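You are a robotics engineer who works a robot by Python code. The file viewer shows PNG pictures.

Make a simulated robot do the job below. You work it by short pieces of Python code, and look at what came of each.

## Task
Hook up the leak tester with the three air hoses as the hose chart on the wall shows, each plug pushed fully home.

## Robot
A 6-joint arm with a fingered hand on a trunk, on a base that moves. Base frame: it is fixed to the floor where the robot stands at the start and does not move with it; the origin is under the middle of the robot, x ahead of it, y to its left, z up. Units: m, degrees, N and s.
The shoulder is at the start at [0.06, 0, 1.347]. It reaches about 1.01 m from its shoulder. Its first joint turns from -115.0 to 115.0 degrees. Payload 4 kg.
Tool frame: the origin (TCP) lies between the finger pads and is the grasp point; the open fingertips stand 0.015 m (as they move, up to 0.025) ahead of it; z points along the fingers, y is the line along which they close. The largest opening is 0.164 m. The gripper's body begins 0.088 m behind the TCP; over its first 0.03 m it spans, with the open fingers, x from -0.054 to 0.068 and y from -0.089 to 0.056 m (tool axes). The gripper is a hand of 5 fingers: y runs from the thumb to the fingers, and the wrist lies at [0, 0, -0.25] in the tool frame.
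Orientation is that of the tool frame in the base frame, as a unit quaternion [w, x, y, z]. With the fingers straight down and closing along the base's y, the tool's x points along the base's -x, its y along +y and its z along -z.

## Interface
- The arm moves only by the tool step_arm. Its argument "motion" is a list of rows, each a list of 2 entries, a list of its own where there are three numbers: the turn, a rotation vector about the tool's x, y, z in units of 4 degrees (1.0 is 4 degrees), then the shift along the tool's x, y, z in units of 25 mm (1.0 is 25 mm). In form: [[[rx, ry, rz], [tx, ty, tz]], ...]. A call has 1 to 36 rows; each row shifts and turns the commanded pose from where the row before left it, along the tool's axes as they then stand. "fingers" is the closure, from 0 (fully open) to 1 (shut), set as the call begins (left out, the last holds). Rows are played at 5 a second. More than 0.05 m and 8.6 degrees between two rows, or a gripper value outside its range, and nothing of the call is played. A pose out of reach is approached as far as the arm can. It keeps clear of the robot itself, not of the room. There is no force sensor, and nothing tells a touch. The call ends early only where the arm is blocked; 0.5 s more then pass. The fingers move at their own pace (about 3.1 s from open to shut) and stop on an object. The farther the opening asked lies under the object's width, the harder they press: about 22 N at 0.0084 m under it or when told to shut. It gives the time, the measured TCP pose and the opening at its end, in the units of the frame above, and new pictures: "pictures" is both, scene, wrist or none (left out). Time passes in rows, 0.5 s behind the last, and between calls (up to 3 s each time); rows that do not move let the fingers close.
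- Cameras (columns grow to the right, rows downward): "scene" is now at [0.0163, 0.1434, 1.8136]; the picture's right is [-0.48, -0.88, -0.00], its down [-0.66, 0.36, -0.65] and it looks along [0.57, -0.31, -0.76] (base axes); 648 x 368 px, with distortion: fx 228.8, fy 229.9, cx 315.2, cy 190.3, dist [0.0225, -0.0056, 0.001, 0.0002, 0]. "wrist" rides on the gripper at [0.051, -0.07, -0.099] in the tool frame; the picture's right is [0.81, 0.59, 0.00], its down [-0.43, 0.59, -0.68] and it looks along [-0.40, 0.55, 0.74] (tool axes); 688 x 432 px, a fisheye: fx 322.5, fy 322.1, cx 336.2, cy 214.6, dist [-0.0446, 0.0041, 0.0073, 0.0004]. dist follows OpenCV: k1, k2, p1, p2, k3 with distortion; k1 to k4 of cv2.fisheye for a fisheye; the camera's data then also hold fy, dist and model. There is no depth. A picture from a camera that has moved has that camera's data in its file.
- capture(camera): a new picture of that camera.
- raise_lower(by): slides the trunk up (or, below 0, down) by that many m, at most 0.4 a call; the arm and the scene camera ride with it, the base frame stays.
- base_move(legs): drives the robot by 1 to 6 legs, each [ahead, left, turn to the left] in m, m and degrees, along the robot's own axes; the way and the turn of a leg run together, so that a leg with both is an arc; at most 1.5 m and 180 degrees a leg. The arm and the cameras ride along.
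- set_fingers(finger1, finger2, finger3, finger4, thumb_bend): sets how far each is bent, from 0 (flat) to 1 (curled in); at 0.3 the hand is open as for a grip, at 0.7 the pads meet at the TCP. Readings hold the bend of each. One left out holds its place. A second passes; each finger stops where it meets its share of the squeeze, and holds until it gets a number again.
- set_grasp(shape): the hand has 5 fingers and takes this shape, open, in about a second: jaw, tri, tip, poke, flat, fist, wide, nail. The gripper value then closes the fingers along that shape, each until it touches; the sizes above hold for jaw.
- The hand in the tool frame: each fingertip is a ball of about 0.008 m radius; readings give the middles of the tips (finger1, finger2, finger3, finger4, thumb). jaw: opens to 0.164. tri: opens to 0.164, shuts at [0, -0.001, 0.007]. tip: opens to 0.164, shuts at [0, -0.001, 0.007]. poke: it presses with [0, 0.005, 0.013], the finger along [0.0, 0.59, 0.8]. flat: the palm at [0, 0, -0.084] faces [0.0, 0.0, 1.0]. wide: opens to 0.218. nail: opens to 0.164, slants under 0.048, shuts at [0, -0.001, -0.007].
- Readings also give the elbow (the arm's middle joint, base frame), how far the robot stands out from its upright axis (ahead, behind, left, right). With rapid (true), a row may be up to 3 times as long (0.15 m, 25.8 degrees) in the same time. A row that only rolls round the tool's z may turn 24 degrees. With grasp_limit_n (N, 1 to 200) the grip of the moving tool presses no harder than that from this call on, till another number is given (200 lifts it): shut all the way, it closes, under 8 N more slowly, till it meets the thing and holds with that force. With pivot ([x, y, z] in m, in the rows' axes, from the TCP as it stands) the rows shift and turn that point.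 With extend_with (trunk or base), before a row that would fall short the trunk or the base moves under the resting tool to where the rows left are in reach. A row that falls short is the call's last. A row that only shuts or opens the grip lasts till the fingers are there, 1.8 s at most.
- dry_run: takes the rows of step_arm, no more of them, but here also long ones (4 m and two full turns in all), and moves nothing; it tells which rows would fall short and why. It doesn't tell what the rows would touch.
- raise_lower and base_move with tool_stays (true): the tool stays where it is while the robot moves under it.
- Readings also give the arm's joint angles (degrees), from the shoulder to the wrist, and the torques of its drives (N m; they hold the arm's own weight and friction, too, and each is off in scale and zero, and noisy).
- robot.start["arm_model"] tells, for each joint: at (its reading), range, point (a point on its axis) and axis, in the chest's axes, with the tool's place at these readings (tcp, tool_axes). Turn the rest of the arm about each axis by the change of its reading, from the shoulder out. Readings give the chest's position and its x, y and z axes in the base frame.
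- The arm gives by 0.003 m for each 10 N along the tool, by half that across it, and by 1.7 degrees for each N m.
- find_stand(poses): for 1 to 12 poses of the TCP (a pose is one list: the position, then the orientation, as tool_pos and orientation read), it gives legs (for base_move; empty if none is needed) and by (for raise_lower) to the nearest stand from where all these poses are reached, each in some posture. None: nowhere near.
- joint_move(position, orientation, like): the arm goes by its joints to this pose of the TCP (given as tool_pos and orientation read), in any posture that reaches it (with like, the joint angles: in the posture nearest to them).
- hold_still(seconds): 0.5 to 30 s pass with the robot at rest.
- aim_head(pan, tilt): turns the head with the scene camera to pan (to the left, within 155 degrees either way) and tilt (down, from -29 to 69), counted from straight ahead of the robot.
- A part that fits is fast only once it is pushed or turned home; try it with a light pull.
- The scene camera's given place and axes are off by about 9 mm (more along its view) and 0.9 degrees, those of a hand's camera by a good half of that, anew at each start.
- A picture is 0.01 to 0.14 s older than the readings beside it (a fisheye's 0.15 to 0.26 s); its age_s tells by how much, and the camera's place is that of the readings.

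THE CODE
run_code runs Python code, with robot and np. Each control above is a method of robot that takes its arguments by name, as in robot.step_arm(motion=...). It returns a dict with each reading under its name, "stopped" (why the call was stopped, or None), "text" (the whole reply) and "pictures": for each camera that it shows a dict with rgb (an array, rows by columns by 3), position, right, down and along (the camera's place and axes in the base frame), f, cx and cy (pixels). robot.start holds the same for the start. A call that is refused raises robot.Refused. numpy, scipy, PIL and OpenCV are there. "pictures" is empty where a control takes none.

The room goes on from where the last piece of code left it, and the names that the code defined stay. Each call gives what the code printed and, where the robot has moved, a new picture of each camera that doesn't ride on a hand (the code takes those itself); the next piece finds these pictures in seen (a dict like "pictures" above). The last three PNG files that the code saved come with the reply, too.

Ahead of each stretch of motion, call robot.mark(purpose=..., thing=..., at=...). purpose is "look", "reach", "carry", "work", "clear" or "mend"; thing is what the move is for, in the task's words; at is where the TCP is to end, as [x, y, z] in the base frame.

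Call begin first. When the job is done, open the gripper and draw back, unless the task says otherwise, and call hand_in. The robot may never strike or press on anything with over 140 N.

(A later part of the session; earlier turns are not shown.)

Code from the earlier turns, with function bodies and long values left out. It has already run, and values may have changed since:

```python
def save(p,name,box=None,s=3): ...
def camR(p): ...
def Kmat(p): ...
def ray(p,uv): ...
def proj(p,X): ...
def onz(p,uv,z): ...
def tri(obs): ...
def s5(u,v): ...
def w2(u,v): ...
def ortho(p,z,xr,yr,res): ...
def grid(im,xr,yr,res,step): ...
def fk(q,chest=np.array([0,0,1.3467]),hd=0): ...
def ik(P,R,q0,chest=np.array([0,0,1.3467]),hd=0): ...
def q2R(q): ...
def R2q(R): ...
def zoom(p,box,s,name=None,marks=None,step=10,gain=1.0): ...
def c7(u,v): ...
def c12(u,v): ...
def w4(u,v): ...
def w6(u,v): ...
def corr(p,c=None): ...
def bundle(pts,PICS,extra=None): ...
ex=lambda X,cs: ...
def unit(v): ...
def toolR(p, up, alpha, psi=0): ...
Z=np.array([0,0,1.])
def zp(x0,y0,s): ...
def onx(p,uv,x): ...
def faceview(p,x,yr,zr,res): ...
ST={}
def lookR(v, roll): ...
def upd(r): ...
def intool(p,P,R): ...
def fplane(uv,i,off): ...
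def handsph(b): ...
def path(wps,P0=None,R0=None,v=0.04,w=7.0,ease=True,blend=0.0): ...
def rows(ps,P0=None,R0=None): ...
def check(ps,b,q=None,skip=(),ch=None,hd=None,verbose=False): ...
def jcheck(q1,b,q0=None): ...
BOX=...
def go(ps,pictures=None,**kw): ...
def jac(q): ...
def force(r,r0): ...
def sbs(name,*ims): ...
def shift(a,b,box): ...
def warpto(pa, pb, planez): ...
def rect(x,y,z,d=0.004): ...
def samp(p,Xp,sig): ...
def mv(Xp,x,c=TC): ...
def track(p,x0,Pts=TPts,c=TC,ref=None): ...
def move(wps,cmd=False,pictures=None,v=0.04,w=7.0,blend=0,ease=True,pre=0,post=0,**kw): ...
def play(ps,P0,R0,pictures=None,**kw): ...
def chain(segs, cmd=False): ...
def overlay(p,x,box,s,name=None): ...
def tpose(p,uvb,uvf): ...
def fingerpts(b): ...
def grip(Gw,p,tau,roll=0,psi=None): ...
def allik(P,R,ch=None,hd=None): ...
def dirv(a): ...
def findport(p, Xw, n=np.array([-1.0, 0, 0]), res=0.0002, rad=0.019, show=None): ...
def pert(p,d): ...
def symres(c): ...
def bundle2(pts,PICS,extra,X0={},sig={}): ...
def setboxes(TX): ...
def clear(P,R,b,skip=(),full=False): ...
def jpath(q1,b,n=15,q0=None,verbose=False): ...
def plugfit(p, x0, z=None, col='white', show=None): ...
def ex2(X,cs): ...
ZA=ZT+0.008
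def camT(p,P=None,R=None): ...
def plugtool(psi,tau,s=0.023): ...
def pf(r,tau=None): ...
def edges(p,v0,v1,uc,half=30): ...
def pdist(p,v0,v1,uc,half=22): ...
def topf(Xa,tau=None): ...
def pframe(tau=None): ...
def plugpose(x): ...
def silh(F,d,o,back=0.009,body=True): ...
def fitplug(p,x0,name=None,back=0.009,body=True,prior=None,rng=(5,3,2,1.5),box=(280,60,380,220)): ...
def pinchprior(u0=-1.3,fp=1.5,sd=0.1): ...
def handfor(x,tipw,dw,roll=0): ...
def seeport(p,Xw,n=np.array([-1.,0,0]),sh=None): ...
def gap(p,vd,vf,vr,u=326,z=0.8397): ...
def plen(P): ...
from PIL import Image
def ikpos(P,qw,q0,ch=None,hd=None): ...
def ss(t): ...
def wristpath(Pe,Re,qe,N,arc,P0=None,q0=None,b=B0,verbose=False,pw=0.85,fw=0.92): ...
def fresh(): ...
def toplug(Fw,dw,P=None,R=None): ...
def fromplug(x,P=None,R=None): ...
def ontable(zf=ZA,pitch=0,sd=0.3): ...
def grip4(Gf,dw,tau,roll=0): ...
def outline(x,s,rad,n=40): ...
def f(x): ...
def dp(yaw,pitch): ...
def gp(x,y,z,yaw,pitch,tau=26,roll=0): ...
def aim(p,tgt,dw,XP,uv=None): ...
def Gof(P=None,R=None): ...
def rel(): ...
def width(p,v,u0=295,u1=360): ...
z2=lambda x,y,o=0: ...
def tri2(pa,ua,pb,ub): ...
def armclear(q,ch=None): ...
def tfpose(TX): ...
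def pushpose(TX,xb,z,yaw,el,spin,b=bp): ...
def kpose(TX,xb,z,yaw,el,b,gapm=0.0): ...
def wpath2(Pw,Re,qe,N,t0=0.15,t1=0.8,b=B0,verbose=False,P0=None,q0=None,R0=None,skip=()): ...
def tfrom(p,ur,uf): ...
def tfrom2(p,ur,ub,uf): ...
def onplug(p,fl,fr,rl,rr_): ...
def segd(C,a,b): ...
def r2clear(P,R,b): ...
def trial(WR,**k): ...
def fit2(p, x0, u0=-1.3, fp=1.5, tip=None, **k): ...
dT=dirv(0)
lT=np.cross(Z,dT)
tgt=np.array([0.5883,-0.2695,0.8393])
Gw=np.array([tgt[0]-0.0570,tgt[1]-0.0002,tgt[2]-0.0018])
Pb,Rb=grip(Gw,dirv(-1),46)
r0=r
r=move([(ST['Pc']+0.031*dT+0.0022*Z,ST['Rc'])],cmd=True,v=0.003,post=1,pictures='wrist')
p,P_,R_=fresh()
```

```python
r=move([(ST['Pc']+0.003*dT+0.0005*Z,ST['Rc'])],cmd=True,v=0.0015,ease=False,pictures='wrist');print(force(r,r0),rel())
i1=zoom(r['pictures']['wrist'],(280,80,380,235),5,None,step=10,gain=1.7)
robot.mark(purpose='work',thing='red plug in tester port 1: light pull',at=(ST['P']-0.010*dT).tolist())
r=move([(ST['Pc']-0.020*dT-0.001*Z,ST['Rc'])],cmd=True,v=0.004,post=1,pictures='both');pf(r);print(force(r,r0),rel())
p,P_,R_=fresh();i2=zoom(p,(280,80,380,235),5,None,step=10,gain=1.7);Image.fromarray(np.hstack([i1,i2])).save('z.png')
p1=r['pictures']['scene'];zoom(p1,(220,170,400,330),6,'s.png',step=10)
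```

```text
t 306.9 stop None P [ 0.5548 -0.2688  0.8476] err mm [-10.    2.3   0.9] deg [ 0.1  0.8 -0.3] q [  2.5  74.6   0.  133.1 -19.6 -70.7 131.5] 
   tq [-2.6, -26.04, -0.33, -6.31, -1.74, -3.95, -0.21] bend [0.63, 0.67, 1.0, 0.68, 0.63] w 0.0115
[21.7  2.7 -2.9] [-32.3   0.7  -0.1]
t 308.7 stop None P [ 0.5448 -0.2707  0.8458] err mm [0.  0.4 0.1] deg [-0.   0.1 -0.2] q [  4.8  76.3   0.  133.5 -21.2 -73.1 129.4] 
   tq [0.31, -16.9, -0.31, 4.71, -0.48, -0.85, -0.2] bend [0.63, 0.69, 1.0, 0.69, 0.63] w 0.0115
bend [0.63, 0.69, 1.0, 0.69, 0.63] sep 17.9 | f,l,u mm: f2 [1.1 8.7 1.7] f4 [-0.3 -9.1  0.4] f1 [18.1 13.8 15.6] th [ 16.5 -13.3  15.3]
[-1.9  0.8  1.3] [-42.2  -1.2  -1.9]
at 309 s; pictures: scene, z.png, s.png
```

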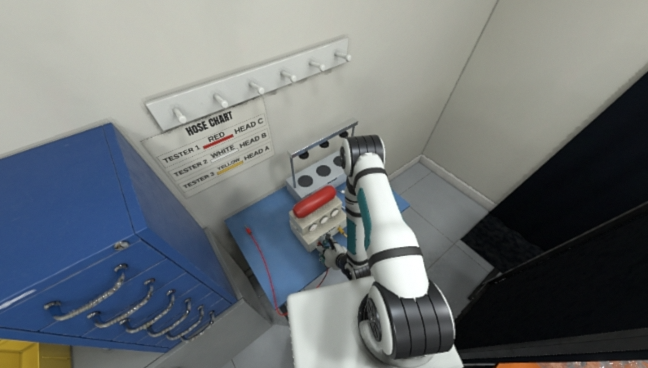

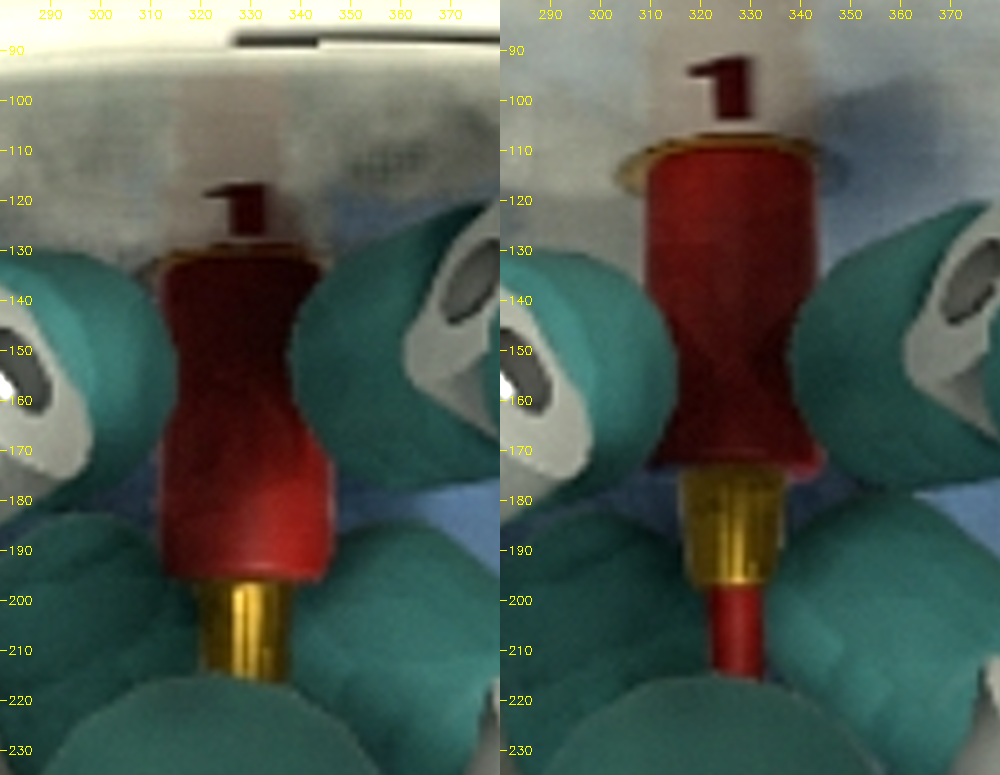

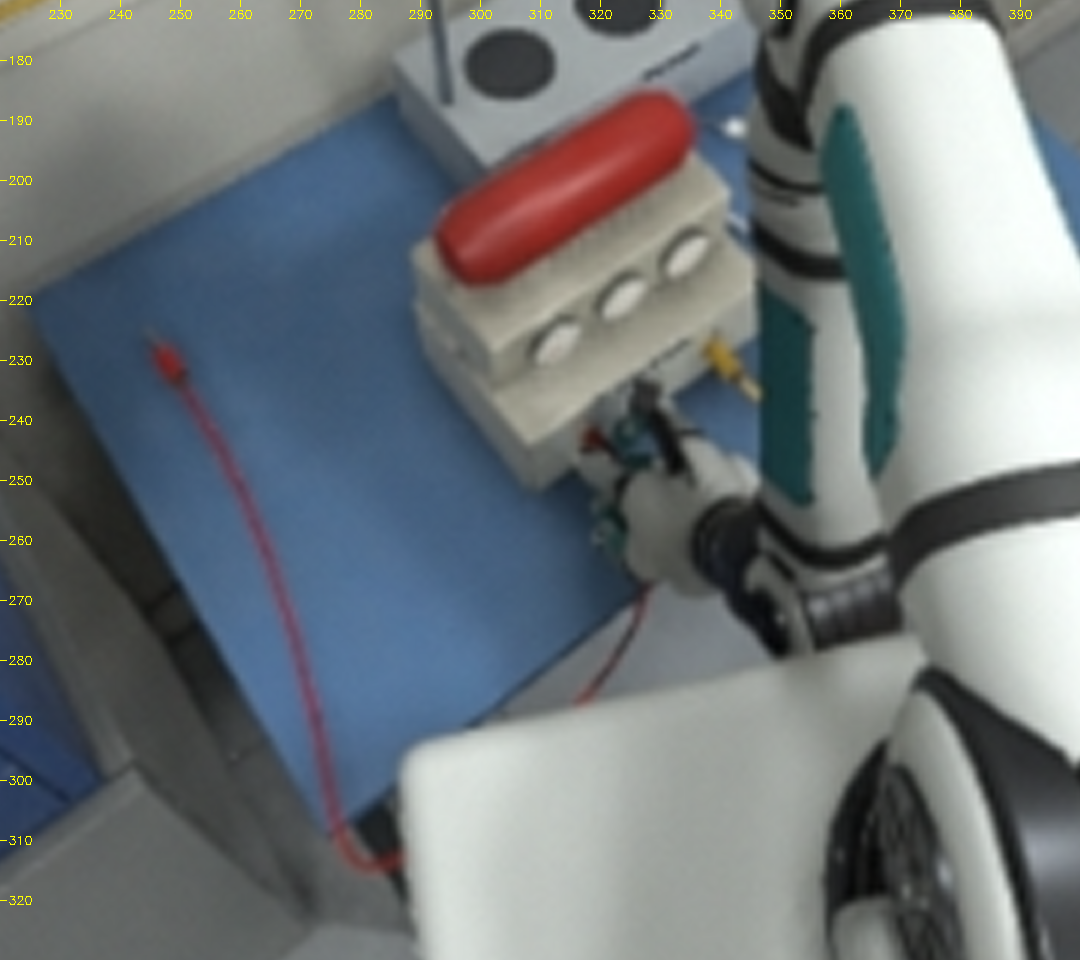

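```python
setboxes([-8,28.5,0]);BOX['y3']=([0.50,-0.398,0.80],[0.59,-0.381,0.848]);BOX['r1']=([0.55,-0.278,0.831],[0.59,-0.261,0.848])
Fw=np.array([0.7563,-0.5572,ZA]);dd=dirv(33)
Ph,Rh=grip(Fw-0.02*dd+[0,0,0.022],dd,43);print(allik(Ph,Rh))
qe=[q for q in allik(Ph,Rh) if q[5]>0][0]
PW=[ST['P']+[-0.002,-0.002,0.04],np.array([0.545,-0.33,0.925]),np.array([0.555,-0.47,0.935]),np.array([0.64,-0.56,0.91]),Ph+[-0.02,-0.004,0.025],Ph]
ps=wpath2(PW,Rh,qe,30,t0=0.08,t1=0.88,b=[.575,.64,1,.64,.575],verbose=True)
print(robot.dry_run(motion=rows(ps,ST['P'],ST['R']))['text'])
```

```text
[array([26., 87.,  0., 57., 61., 51., 13.]), array([  26.,   87.,    0.,   57., -119.,  -51., -167.])]
0 [ 0.545 -0.271  0.85 ] [  5.  76. 134. -22. -73. 129.] (0.0028, 'r1', 'f4') 0.395
1 [ 0.544 -0.271  0.859] [  6.  74. 136. -22. -73. 129.] (0.003, 'r1', 'f4') 0.395
2 [ 0.543 -0.272  0.872] [  6.  72. 138. -22. -72. 129.] (0.01, 'r1', 'f4') 0.396
3 [ 0.543 -0.273  0.887] [  6.  69. 140. -22. -72. 129.] (0.0155, 'tlow', 'th') 0.397
4 [ 0.543 -0.282  0.901] [  7.  66. 141. -22. -71. 128.] (0.0242, 'tlow', 'th') 0.4
5 [ 0.544 -0.299  0.914] [  8.  62. 143. -20. -68. 126.] (0.0327, 'tlow', 'th') 0.403
6 [ 0.545 -0.319  0.922] [  8.  59. 144. -17. -64. 121.] (0.0377, 'tlow', 'th') 0.404
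7 [ 0.545 -0.337  0.926] [  8.  55. 143. -13. -57. 115.] (0.0371, 'tlow', 'th') 0.401
8 [ 0.546 -0.356  0.928] [  7.  52. 142.  -8. -50. 108.] (0.0351, 'tlow', 'th') 0.397
9 [ 0.547 -0.375  0.93 ] [  7.  49. 141.  -3. -43. 101.] (0.0334, 'tlow', 'th') 0.396
10 [ 0.548 -0.395  0.932] [  7.  47. 139.   2. -36.  93.] (0.032, 'tlow', 'th') 0.399
11 [ 0.549 -0.415  0.933] [  8.  46. 136.   7. -28.  86.] (0.0301, 'tup', 'f1') 0.404
12 [ 0.551 -0.435  0.934] [ 10.  45. 132.  12. -21.  79.] (0.0258, 'tup', 'f1') 0.413
13 [ 0.553 -0.453  0.935] [ 12.  45. 129.  17. -14.  72.] (0.0232, 'tank', 'cam') 0.423
14 [ 0.555 -0.47   0.935] [ 14.  45. 125.  22.  -7.  65.] (0.0184, 'tank', 'cam') 0.436
15 [ 0.56  -0.486  0.934] [ 17.  46. 120.  27.   1.  57.] (0.0163, 'tank', 'cam') 0.45
16 [ 0.57  -0.503  0.932] [ 19.  48. 115.  32.   8.  50.] (0.0209, 'tup', 'th') 0.466
17 [ 0.583 -0.52   0.928] [ 22.  51. 109.  37.  15.  43.] (0.0278, 'tup', 'th') 0.48
18 [ 0.598 -0.535  0.924] [ 24.  54. 103.  42.  22.  36.] (0.0423, 'tup', 'th') 0.493
19 [ 0.614 -0.547  0.919] [27. 58. 97. 47. 30. 29.] (0.0574, 'tup', 'th') 0.506
20 [ 0.63  -0.556  0.914] [29. 62. 91. 52. 37. 21.] (0.0696, 'tup', 'th') 0.519
21 [ 0.645 -0.561  0.908] [30. 66. 85. 56. 43. 15.] (0.077, 'tup', 'th') 0.529
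22 [ 0.661 -0.565  0.901] [31. 70. 80. 59. 47. 11.] (0.0812, 'table', 'f2') 0.535
23 [ 0.679 -0.569  0.892] [31. 74. 75. 61. 50.  8.] (0.0727, 'table', 'f2') 0.536
24 [ 0.696 -0.571  0.881] [30. 77. 71. 62. 51.  8.] (0.0629, 'table', 'f2') 0.534
25 [ 0.712 -0.572  0.87 ] [28. 80. 66. 61. 51. 10.] (0.0495, 'hbase', 'f1') 0.529
26 [ 0.724 -0.572  0.859] [28. 83. 62. 61. 51. 11.] (0.0371, 'hbase', 'f1') 0.525
27 [ 0.732 -0.571  0.849] [27. 85. 60. 61. 51. 12.] (0.0291, 'hbase', 'f1') 0.521
28 [ 0.737 -0.569  0.842] [26. 86. 58. 61. 51. 13.] (0.0236, 'table', 'f2') 0.519
29 [ 0.739 -0.569  0.839] [26. 87. 57. 61. 51. 13.] (0.0207, 'table', 'f2') 0.518
clear (0.0028, 'r1', 'f4', 0) arm 0.395 max step deg 7.5 mm 22 qe [26. 87.  0. 57. 61. 51. 13.]
every row is in reach
fingertips at the last pose, as now bent (base frame): [[0.762, -0.568, 0.848], [0.746, -0.574, 0.834], [0.725, -0.575, 0.888], [0.735, -0.559, 0.833], [0.747, -0.546, 0.847]]
at 309 s; pictures: scene
```

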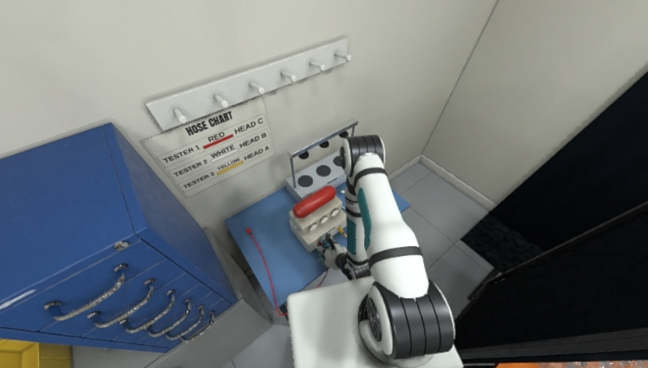

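```python
s=robot.capture(camera='scene')['pictures']['scene'];w=robot.capture(camera='wrist')['pictures']['wrist']
zoom(s,(120,20,480,300),3,'s.png',step=20);zoom(w,(0,0,688,432),1.5,'w.png',step=50)
print(Ph,Rh,qe,PW)
```

```text
[ 0.7388 -0.5686  0.8392] [[ 0.8011 -0.1761  0.572 ]
 [-0.4444 -0.8152  0.3714]
 [ 0.4009 -0.5517 -0.7314]] [26. 87.  0. 57. 61. 51. 13.] [array([ 0.5428, -0.2727,  0.8858]), array([ 0.545, -0.33 ,  0.925]), array([ 0.555, -0.47 ,  0.935]), array([ 0.64, -0.56,  0.91]), array([ 0.7188, -0.5726,  0.8642]), array([ 0.7388, -0.5686,  0.8392])]
at 309 s; pictures: s.png, w.png
```

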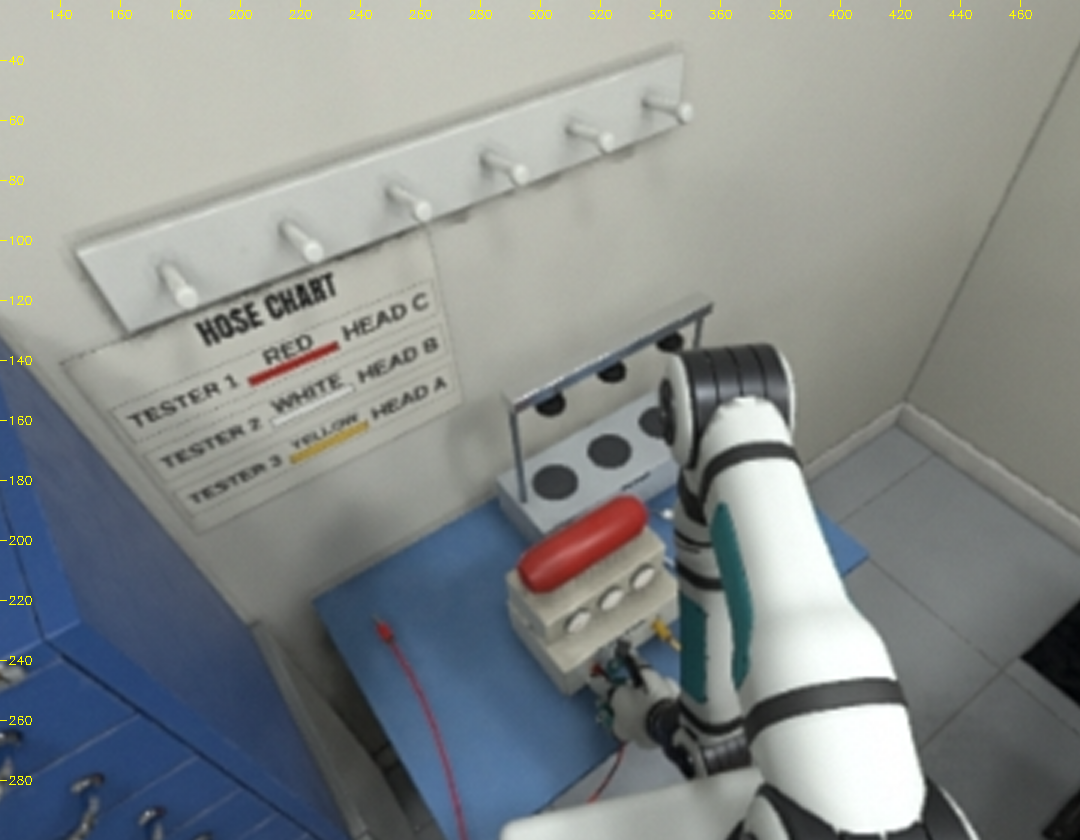

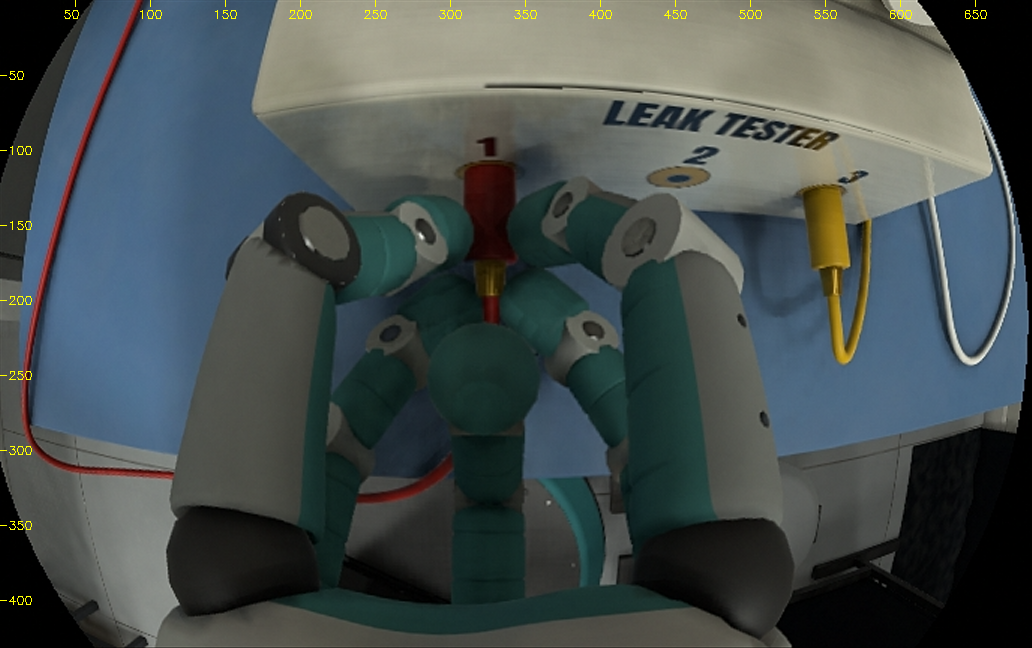

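```python
robot.mark(purpose='clear',thing='red hose plug in tester port 1',at=[float(x) for x in PW[0]])
r=upd(robot.set_fingers(finger1=0.585,finger2=0.64,finger4=0.64,thumb_bend=0.585));pf(r,43)
ps=wpath2(PW,Rh,qe,30,t0=0.08,t1=0.88,b=[.585,.64,1,.64,.585]);P0,R0=ST['P'].copy(),ST['R'].copy()
print(robot.dry_run(motion=rows(ps,P0,R0))['text'][:300])
w=robot.capture(camera='wrist')['pictures']['wrist'];zoom(w,(150,50,550,330),2.5,'w.png',step=50)
```

```text
bend [0.58, 0.64, 1.0, 0.64, 0.58] sep 38.1 | f,l,u mm: f2 [-1.4 19.2 -0.1] f4 [ -2.3 -18.9  -1.1] f1 [23.3 19.  20.7] th [ 23.1 -19.3  21.9]
clear (0.0032, 'r1', 'f4', 0) arm 0.395 max step deg 7.5 mm 22 qe [26. 87.  0. 57. 61. 51. 13.]
every row is in reach
fingertips at the last pose, as now bent (base frame): [[0.768, -0.571, 0.853], [0.748, -0.584, 0.831], [0.724, -0.577, 0.888], [0.726, -0.553, 0.83], [0.747, -0.539, 0.853]]
at 310 s; pictures: scene, w.png
```

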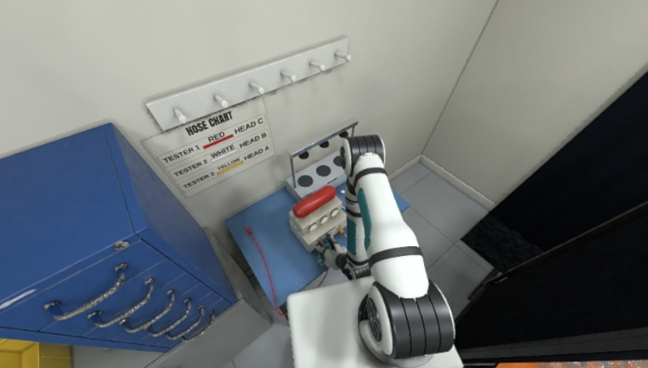

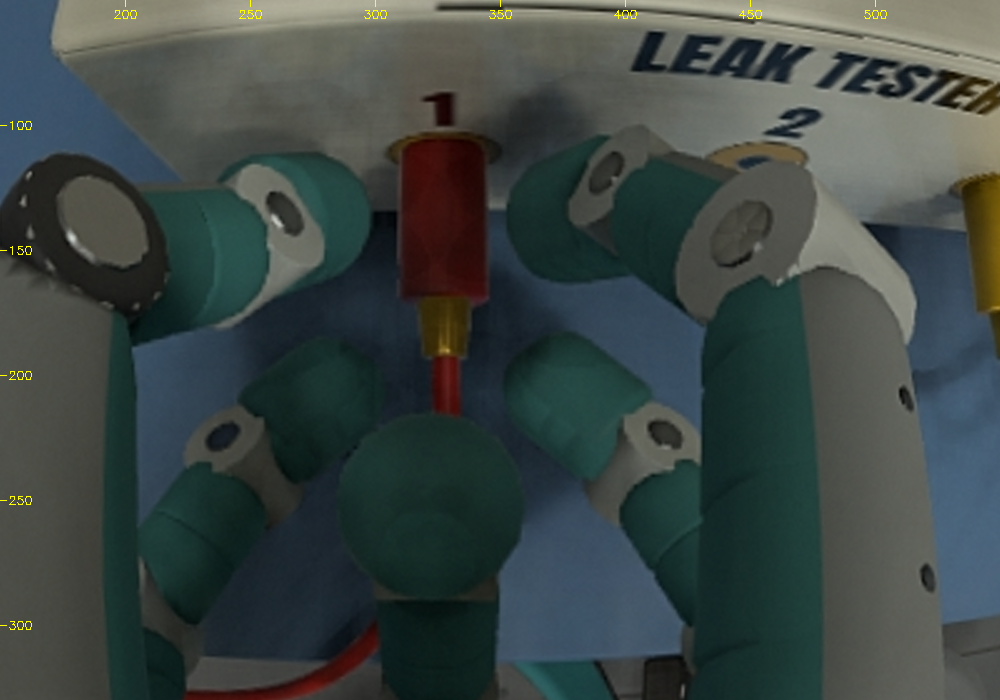

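```python
robot.mark(purpose='reach',thing='free plug of the white hose',at=[float(x) for x in Ph])
r=play(ps,P0,R0,pictures='wrist',grasp_limit_n=12);pf(r,43)
p,P,R=fresh();print(P-ST['P']);zoom(p,(0,0,688,432),1.5,'w.png',step=50);zoom(p,(270,60,390,230),6,'z.png',step=10,gain=1.2)
```

```text
t 316.7 stop None P [ 0.7366 -0.5683  0.839 ] err mm [-2.2  0.3 -0.2] deg [-0.2  0.2 -0.3] q [26.2 85.9  0.  58.7 61.6 50.3 12.3] 
   tq [-0.07, -28.51, -0.25, -6.97, 0.65, 0.57, -0.24] bend [0.58, 0.64, 1.0, 0.64, 0.58] w 0.0235
bend [0.58, 0.64, 1.0, 0.64, 0.58] sep 40.0 | f,l,u mm: f2 [-0.9 20.3 -1.5] f4 [ -1.4 -19.7  -1.4] f1 [23.3 19.  20.7] th [ 23.1 -19.3  21.9]
[-0.0008  0.0013 -0.0006]
at 317 s; pictures: scene, w.png, z.png
```

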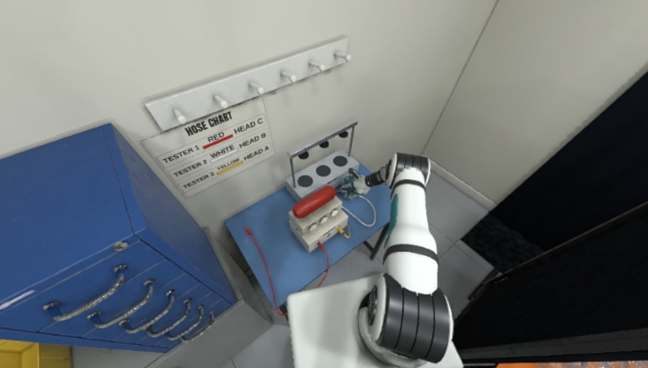

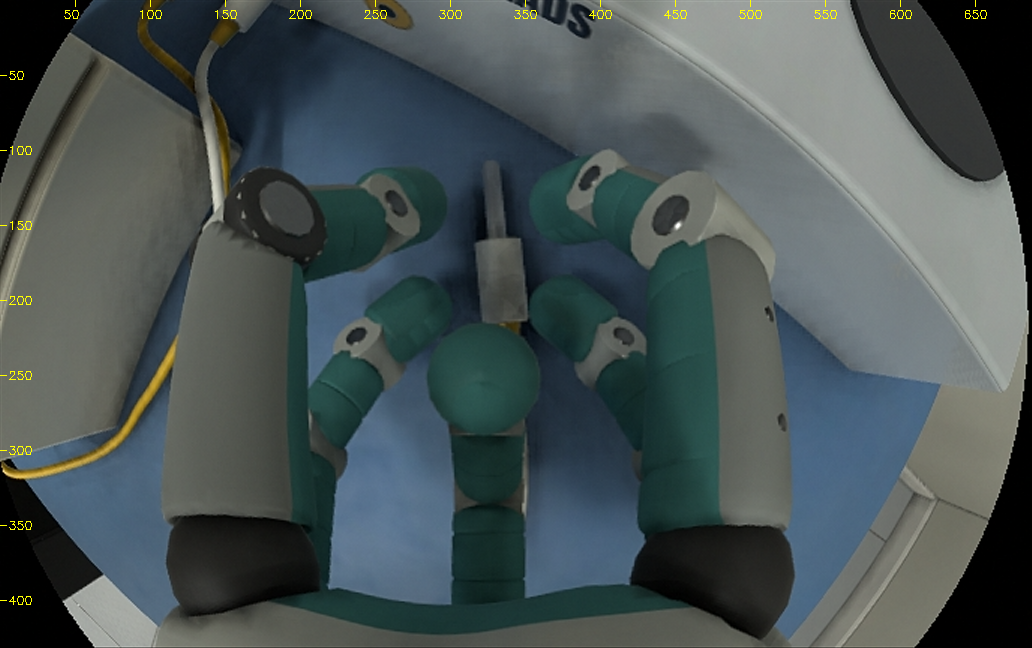

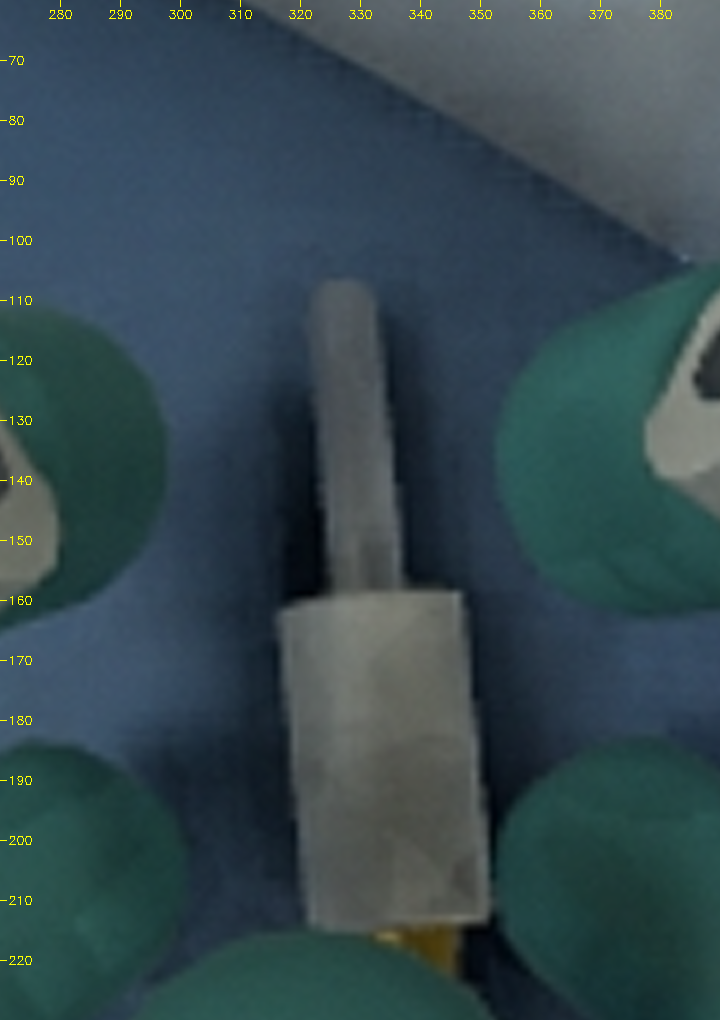

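```python
Pa=(P+ST['P'])/2;ST['P']=Pa
Fw,dd=onplug(p,(316.3,161.5),(347.3,158.5),(321.3,214.5),(352,213))
W=camT(p);tipw=onz(W,(327,107),ZA);print('tip',tipw,np.linalg.norm(tipw-Fw),np.degrees(np.arctan2(*(tipw-Fw)[[1,0]])))
s=robot.capture(camera='scene')['pictures']['scene'];zoom(s,(270,150,400,290),7,'s.png',step=10)
print(track(s,[-8,28,0]))
```

```text
front [ 0.7574 -0.5566  0.8087] dir 38.1 w 16.0
tip [ 0.7803 -0.5387  0.8087] 0.029118824816629425 38.0881219450904
[-9.8 26.2 -1. ]
at 317 s; pictures: s.png
```

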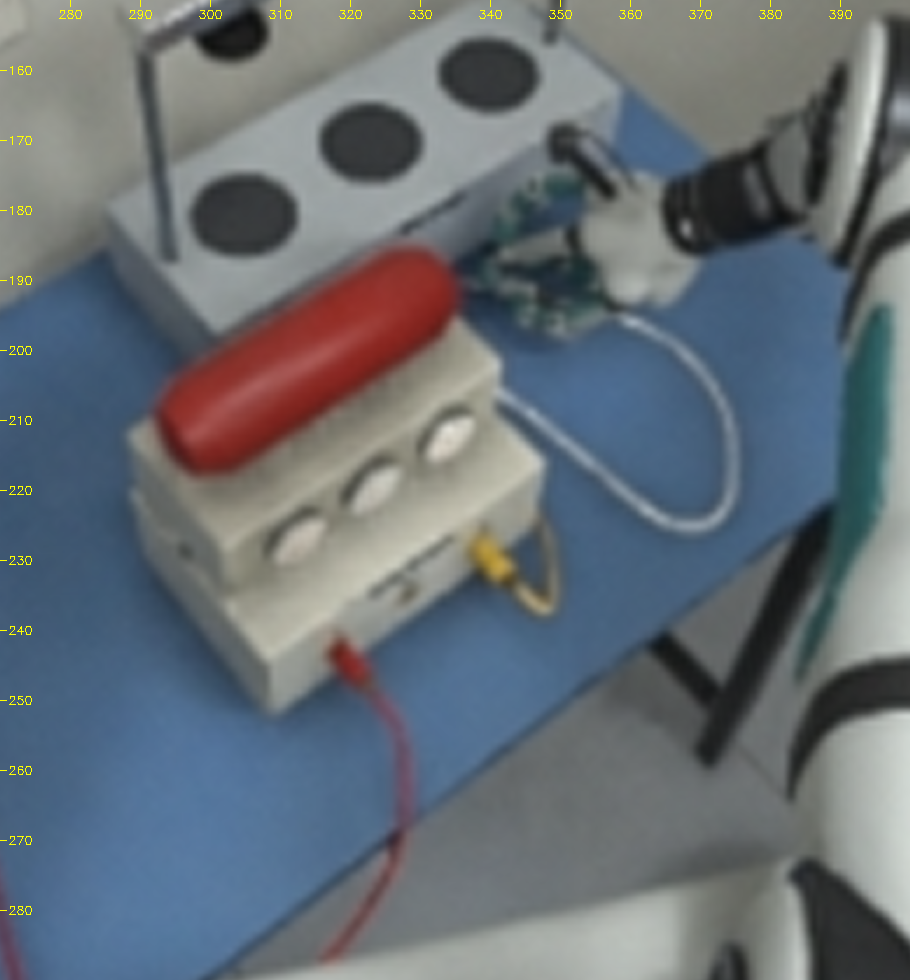

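```python
bw=[.585,.64,1,.64,.585]
Pg,Rg=grip(Fw-0.0185*dd+[0,0,0.001],dd,43)
print('grasp',Pg,clear(Pg,Rg,bw,full=True));qg,e=ik(Pg,Rg,ST['q'],ST['ch'],ST['hd']);print(qg.round(0),e)
tgt=np.array([0.5882,-0.3299,0.8393]);dT=dirv(0);lT=np.cross(Z,dT)
for roll in(0,10,20,-10):
  for dx in(0.064,0.035):
    Pe,Re=grip(tgt-dx*dT,dT,43,roll)
    print(roll,dx,clear(Pe,Re,[.635,.68,1,.68,.635],full=True))
    for q0 in([10,70,0,100,140,60,0],[5,76,0,133,-21,-73,129]):
        q,e=ik(Pe,Re,np.array(q0,float),ST['ch'],ST['hd']);print('    ',q.round(0),round(e,1))
print([ (j['range']) for j in robot.start['arm_model']['joints']] if 'joints' in robot.start['arm_model'] else robot.start['arm_model'])
```

```text
grasp [ 0.7421 -0.5686  0.8182] {'table': (-0.0003, 'f2'), 'hbase': (0.0207, 'f1')}
[26. 93.  0. 46. 56. 56. 15.] 8.162999588593465e-13
0 0.064 {'y3': (0.0088, 'f2')}
     [ 21.  73.   0. 132. 146.  62. -56.] 0.0
     [ 21.  73.   0. 132. -34. -62. 124.] 0.0
0 0.035 {'tlow': (0.0098, 'f1'), 'y3': (0.0082, 'f2'), 'r1': (0.0181, 'f4')}
     [ 16.  71.   0. 130. 149.  61. -52.] 0.0
     [ 16.  71.   0. 130. -31. -61. 128.] 0.0
10 0.064 {'table': (0.029, 'f2'), 'y3': (0.0028, 'f2')}
     [ 27.  72.   0. 129. 132.  56. -44.] 0.0
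     [ 27.  72.   0. 129. -48. -56. 136.] 0.0
10 0.035 {'table': (0.029, 'f2'), 'tlow': (0.0098, 'f1'), 'y3': (-0.0, 'f2'), 'r1': (0.022, 'f4')}
     [ 22.  71.   0. 127. 135.  55. -40.] 0.0
     [ 22.  71.   0. 127. -45. -55. 140.] 0.0
20 0.064 {'table': (0.027, 'f2'), 'y3': (-0.0, 'f2')}
     [ 31.  72.   0. 125. 117.  53. -29.] 0.0
     [ 31.  72.   0. 125. -63. -53. 151.] 0.0
20 0.035 {'table': (0.027, 'f2'), 'tlow': (0.0098, 'f1'), 'y3': (-0.0082, 'f2'), 'r1': (0.0256, 'f4')}
     [ 26.  72.   0. 123. 120.  53. -26.] 0.0
     [ 26.  72.   0. 123. -60. -53. 154.] 0.0
-10 0.064 {'table': (0.029, 'f4'), 'y3': (0.0158, 'f2'), 'r1': (0.0267, 'th')}
     [ 14.  75.   0. 134. 159.  70. -65.] 0.0
     [ 14.  75.   0. 134. -21. -70. 115.] 0.0
-10 0.035 {'table': (0.029, 'f4'), 'tlow': (0.0098, 'f1'), 'y3': (0.0154, 'f2'), 'r1': (0.0156, 'f4')}
     [  9.  73.   0. 132. 162.  67. -61.] 0.0
     [  9.  73.   0. 132. -18. -67. 119.] 0.0
{'at': [60.61, 12.03, 0.0, 121.81, -0.01, 46.16, -150.61], 'range': [[-112.0, 112.0], [-18.0, 155.0], [0.0, 0.0], [2.0, 147.0], [-164.0, 164.0], [-81.0, 81.0], [-172.0, 172.0]], 'point': [[0.0595, 0.0005, -0.0996], [0.0595, 0.0006, 0.0004], [0.0703, -0.0186, 0.1039], [0.1142, -0.0966, 0.3373], [0.1732, -0.2014, 0.2758], [0.2706, -0.3742, 0.0855], [0.2706, -0.3743, 0.0155]], 'axis': [[0.0004, -0.0004, -1.0], [0.8713, 0.4907, 0.0001], [0.0, 0.0, 0.0], [0.8713, 0.4907, 0.0001], [0.3542, -0.6287, -0.6923], [0.8713, 0.4908, 0.0], [0.0003, -0.0004, -1.0]], 'slides': [False, False, False, False, False, False, False], 'tcp': [0.2706, -0.3744, -0.1645], 'tool_axes': [[-1.0, 0.0, -0.0003], [0.0, 1.0, -0.0004], [0.0003, -0.0004, -1.0]]}
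at 317 s; pictures: none, as the robot has not moved
```

```python
WC=[gp(0.725,-0.575,0.845,36,0,43),gp(0.65,-0.56,0.865,27,0,43),gp(0.565,-0.50,0.885,14,0,43),gp(0.522,-0.42,0.895,4,0,43),gp(0.515,-0.345,0.88,0,0,43),gp(0.520,-0.33,0.848,0,0,43),gp(0.524,-0.33,0.840,0,0,43)]
ps,P0,R0=chain([([(Pg,Rg)]+WC,dict(v=0.03,w=6,blend=0))]);check(ps,[.6,.68,1,.68,.6],verbose=True);print(robot.dry_run(motion=rows(ps,P0,R0))['text'][:300])
```

```text
0 [ 0.7394 -0.5682  0.8276] [26. 90.  0. 52. 58. 53. 14.] 0.0 (0.0109, 'table', 'f4')
1 [ 0.7347 -0.5715  0.8329] [27. 90.  0. 52. 57. 55. 14.] 0.0 (0.0162, 'table', 'f2')
2 [ 0.7189 -0.5745  0.8549] [28. 84.  0. 60. 59. 53. 11.] 0.0 (0.0382, 'table', 'f2')
3 [ 0.6913 -0.5689  0.8622] [30. 79.  0. 71. 64. 50.  6.] 0.0 (0.0456, 'table', 'f2')
4 [ 0.6637 -0.5633  0.8696] [32. 75.  0. 79. 68. 47.  0.] 0.0 (0.0529, 'table', 'f2')
5 [ 0.6382 -0.5526  0.876 ] [33. 71.  0. 88. 74. 45. -5.] 0.0 (0.0594, 'table', 'f2')
6 [ 0.6148 -0.5361  0.8815] [ 34.  68.   0.  96.  81.  43. -12.] 0.0 (0.0544, 'tup', 'th')
7 [ 0.5915 -0.5196  0.887 ] [ 35.  65.   0. 103.  88.  42. -19.] 0.0 (0.0458, 'tlow', 'th')
8 [ 0.5682 -0.5031  0.8925] [ 37.  63.   0. 110.  96.  42. -26.] 0.0 (0.0327, 'tlow', 'th')
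9 [ 0.5528 -0.4792  0.8961] [ 37.  61.   0. 117. 104.  42. -33.] 0.0 (0.0204, 'tlow', 'th')
10 [ 0.5392 -0.4537  0.8992] [ 36.  60.   0. 123. 113.  44. -40.] 0.0 (0.0275, 'tlow', 'th')
11 [ 0.5255 -0.4283  0.9024] [ 36.  59.   0. 128. 121.  47. -46.] 0.0 (0.0373, 'tlow', 'f1')
12 [ 0.5193 -0.4008  0.8996] [ 33.  60.   0. 132. 129.  50. -51.] 0.0 (0.0357, 'y3', 'f4')
13 [ 0.5166 -0.3724  0.8939] [ 30.  62.   0. 135. 135.  54. -54.] 0.0 (0.03, 'y3', 'f2')
14 [ 0.5142 -0.3446  0.8875] [ 26.  65.   0. 137. 142.  59. -56.] 0.0 (0.0313, 'y3', 'f2')
15 [ 0.5183 -0.3324  0.8615] [ 23.  70.   0. 135. 145.  62. -57.] 0.0 (0.0168, 'y3', 'f2')
16 [ 0.5231 -0.33    0.8485] [ 21.  72.   0. 132. 146.  62. -56.] 0.0 (0.0092, 'y3', 'f2')
n 17 ikerr 0.0 dq 10 qend [ 21.  72.   0. 132. 146.  62. -56.] clear (0.0092, 'y3', 'f2', 16)
every row is in reach
fingertips at the last pose, as now bent (base frame): [[0.548, -0.35, 0.862], [0.524, -0.351, 0.839], [0.507, -0.331, 0.897], [0.523, -0.311, 0.839], [0.548, -0.312, 0.862]]
at 317 s; pictures: scene
```

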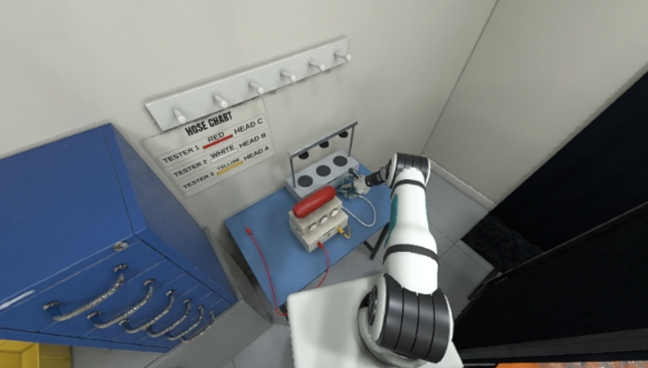

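```python
robot.mark(purpose='reach',thing='free plug of the white hose',at=[float(x) for x in Pg])
Pm,Rm=grip(Fw-0.0185*dd+[0,0,0.012],dd,43)
r=move([(Pm,Rm),(Pg,Rg)],v=0.005,w=3,post=1,pictures='wrist');pf(r,43)
p,P,R=fresh();print(P-ST['P']);ST['P']=(P+ST['P'])/2
zoom(p,(270,60,390,230),6,'z.png',step=10,gain=1.2);print(toplug(Fw,dd))
```

```text
t 318.6 stop None P [ 0.7431 -0.5686  0.8185] err mm [ 1.  -0.   0.3] deg [ 0.1 -0.4  0. ] q [26.  93.6  0.  45.9 56.1 56.  15.2] 
   tq [0.15, -28.67, -0.42, -7.22, 0.71, 0.51, -0.22] bend [0.58, 0.64, 1.0, 0.64, 0.58] w 0.0235
bend [0.58, 0.64, 1.0, 0.64, 0.58] sep 38.2 | f,l,u mm: f2 [-0.3 18.4 -0.6] f4 [  0.6 -19.8  -0.5] f1 [23.3 19.  20.7] th [ 23.1 -19.3  21.9]
[-0.0008  0.0002  0.001 ]
[np.float64(17.93070158613363), np.float64(-0.2996285903985506), np.float64(-1.9717591984625225), np.float64(0.030934315463353547), np.float64(-0.34814309352773204)]
at 319 s; pictures: scene, z.png
```

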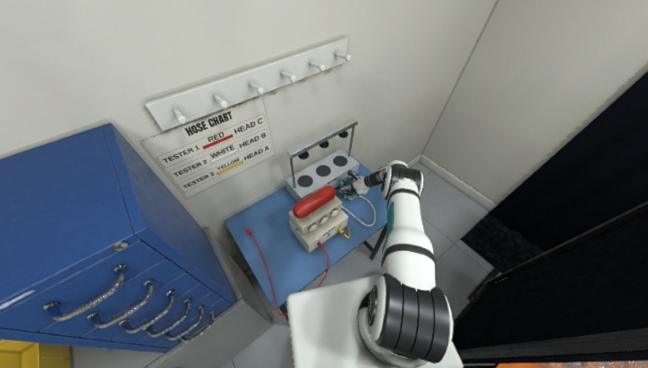

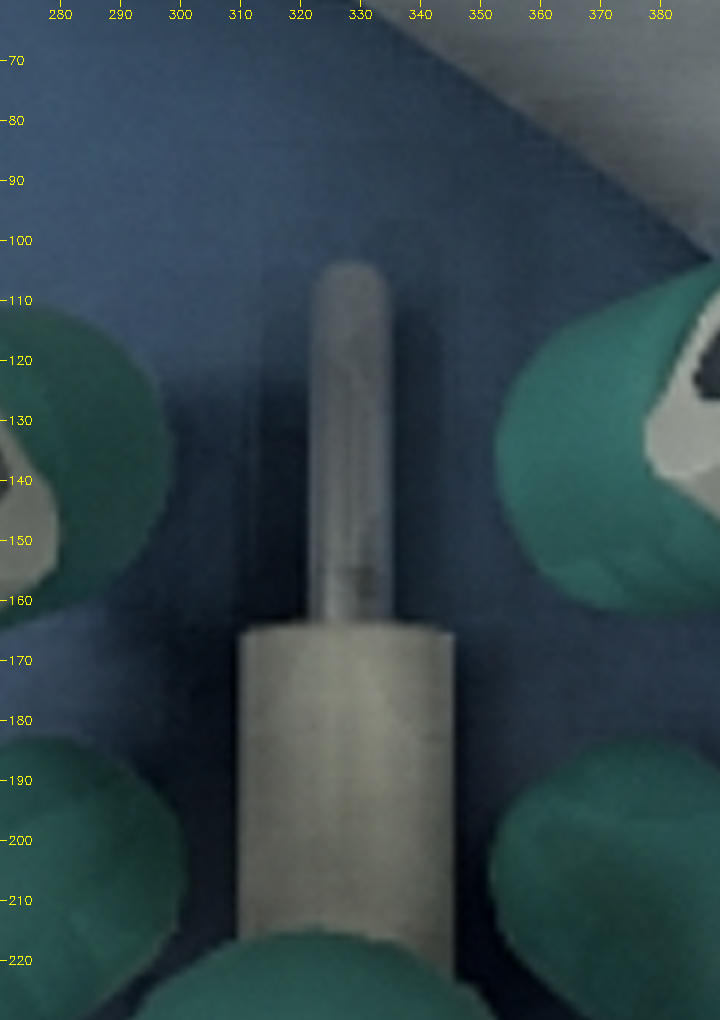

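```python
x,_=fitplug(p,[18,0,-2,0,0],None,prior=ontable())
robot.mark(purpose='reach',thing='free plug of the white hose',at=[float(x) for x in Pg])
r=upd(robot.set_fingers(finger2=0.684,finger4=0.684));pf(r,43)
p,P,R=fresh();XP=fit2(p,[18,0,-1.5,0,0],u0=-1.5)
```

```text
plug f,l,u,yaw,pitch [16.8  0.5 -1.6  0.4 -0.1] sd [0.1 0.  0.4 0.2 0.4] tip [46.8  0.7 -1.7] rms 0.6
bend [0.58, 0.67, 1.0, 0.65, 0.58] sep 27.2 | f,l,u mm: f2 [ 2.5 12.   1.5] f4 [  1.8 -15.2   0.3] f1 [23.3 19.  20.7] th [ 23.1 -19.3  21.9]
plug f,l,u,yaw,pitch [18.5 -0.1 -1.6  1.2 -0.3] sd [0.  0.  0.1 0.2 0.3] tip [48.5  0.5 -1.8] rms 0.3
at 320 s; pictures: scene, z.png
```

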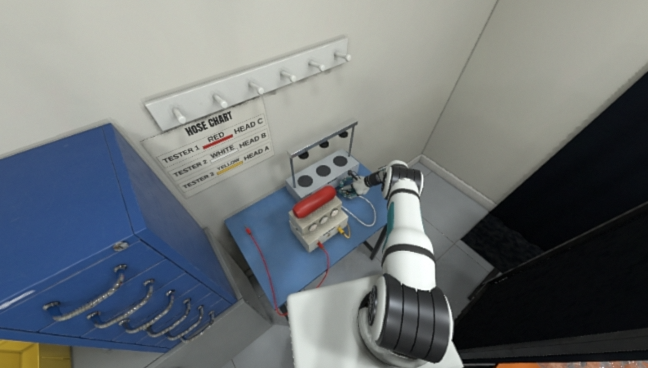

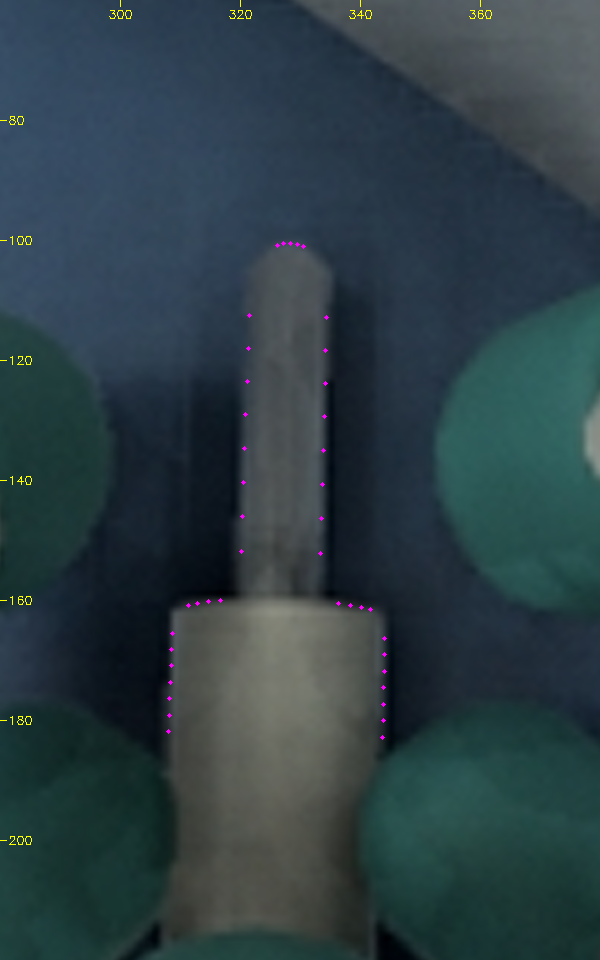

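```python
Pe,Re=gp(0.524,-0.33,0.840,0,0,43)
robot.mark(purpose='carry',thing='white hose plug to tester port 2',at=[float(x) for x in Pe])
ps,P0,R0=chain([([(ST['P']+[0,0,0.004],ST['R'])],dict(v=0.0015,ease=False)),([(ST['P']+[-0.001,-0.001,0.012],ST['R']),gp(0.725,-0.575,0.845,36,0,43)],dict(v=0.006,w=3,blend=1))])
r=play(ps,P0,R0,pictures='wrist');pf(r,43)
p,P,R=fresh();XP=fit2(p,[18,0,-1.5,0,0],u0=-1.5)
```

```text
t 322.4 stop None P [ 0.7248 -0.5772  0.8544] err mm [ 0.5 -1.7  0.9] deg [-0.1  0.2  0.3] q [27.6 85.   0.  57.5 57.4 53.9 12.7] 
   tq [0.31, -27.79, -0.33, -7.59, 0.52, 0.76, -0.14] bend [0.58, 0.66, 1.0, 0.66, 0.58] w 0.0235
bend [0.58, 0.66, 1.0, 0.66, 0.58] sep 27.0 | f,l,u mm: f2 [ 0.6 13.  -1.2] f4 [  1.6 -13.9   0.1] f1 [23.3 19.  20.7] th [ 23.1 -19.3  21.9]
plug f,l,u,yaw,pitch [17.7  1.  -1.2  5.3  0.9] sd [0.  0.  0.1 0.2 0.2] tip [47.5  3.7 -0.7] rms 0.3
at 322 s; pictures: scene, z.png
```

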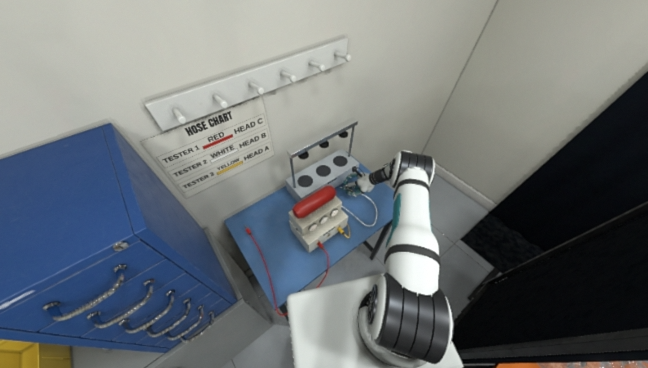

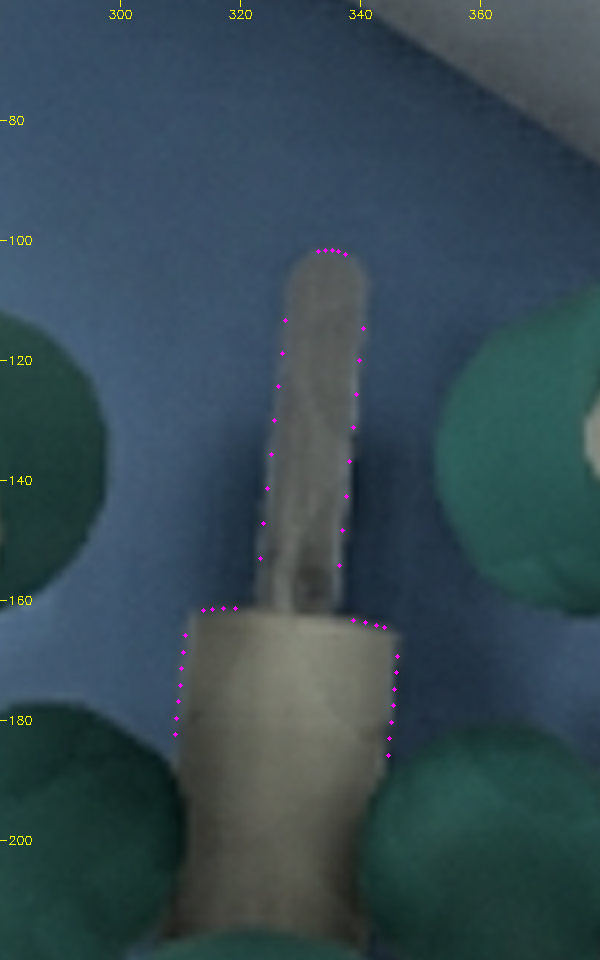

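```python
WC=[gp(0.65,-0.565,0.862,28,0,43),gp(0.555,-0.51,0.88,15,0,43),gp(0.512,-0.43,0.89,5,0,43),gp(0.510,-0.345,0.882,1,0,43),gp(0.517,-0.33,0.85,0,0,43),gp(0.523,-0.33,0.840,0,0,43)]
ps,P0,R0=chain([(WC,dict(v=0.018,w=3.5,blend=2))]);check(ps,[.585,.67,1,.67,.585]);print(robot.dry_run(motion=rows(ps,P0,R0))['text'][:60])
r=play(ps+[ps[-1]],P0,R0,pictures='wrist');pf(r,43)
p,P,R=fresh();print(P-ST['P']);ST['P']=(P+ST['P'])/2;zoom(p,(0,0,688,432),1.5,'w.png',step=50);XP=fit2(p,[18,0,-1.5,0,2],u0=-1.5)
```

```text
n 25 ikerr 0.0 dq 5 qend [ 22.  73.   0. 133. 146.  62. -56.] clear (0.0086, 'y3', 'f2', 24)
every row is in reach
fingertips at the last pose, as now be
t 328.3 stop None P [ 0.5235 -0.3273  0.8481] err mm [ 1.4  2.7 -0.4] deg [ 0.2 -0.1 -0.1] q [ 21.   72.5   0.  132.4 146.2  62.4 -55.8] 
   tq [0.51, -18.5, -0.39, 2.5, -0.42, 0.81, -0.11] bend [0.58, 0.66, 1.0, 0.66, 0.58] w 0.0235
bend [0.58, 0.66, 1.0, 0.66, 0.58] sep 27.0 | f,l,u mm: f2 [ 0.6 13.  -1.2] f4 [  1.6 -13.9   0.1] f1 [23.3 19.  20.7] th [ 23.1 -19.3  21.9]
[-0.0005 -0.0005 -0.0012]
plug f,l,u,yaw,pitch [17.6  0.4 -1.   3.7  1.7] sd [0.  0.  0.1 0.2 0.3] tip [47.6  2.4 -0.1] rms 0.3
at 328 s; pictures: scene, w.png, z.png
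```

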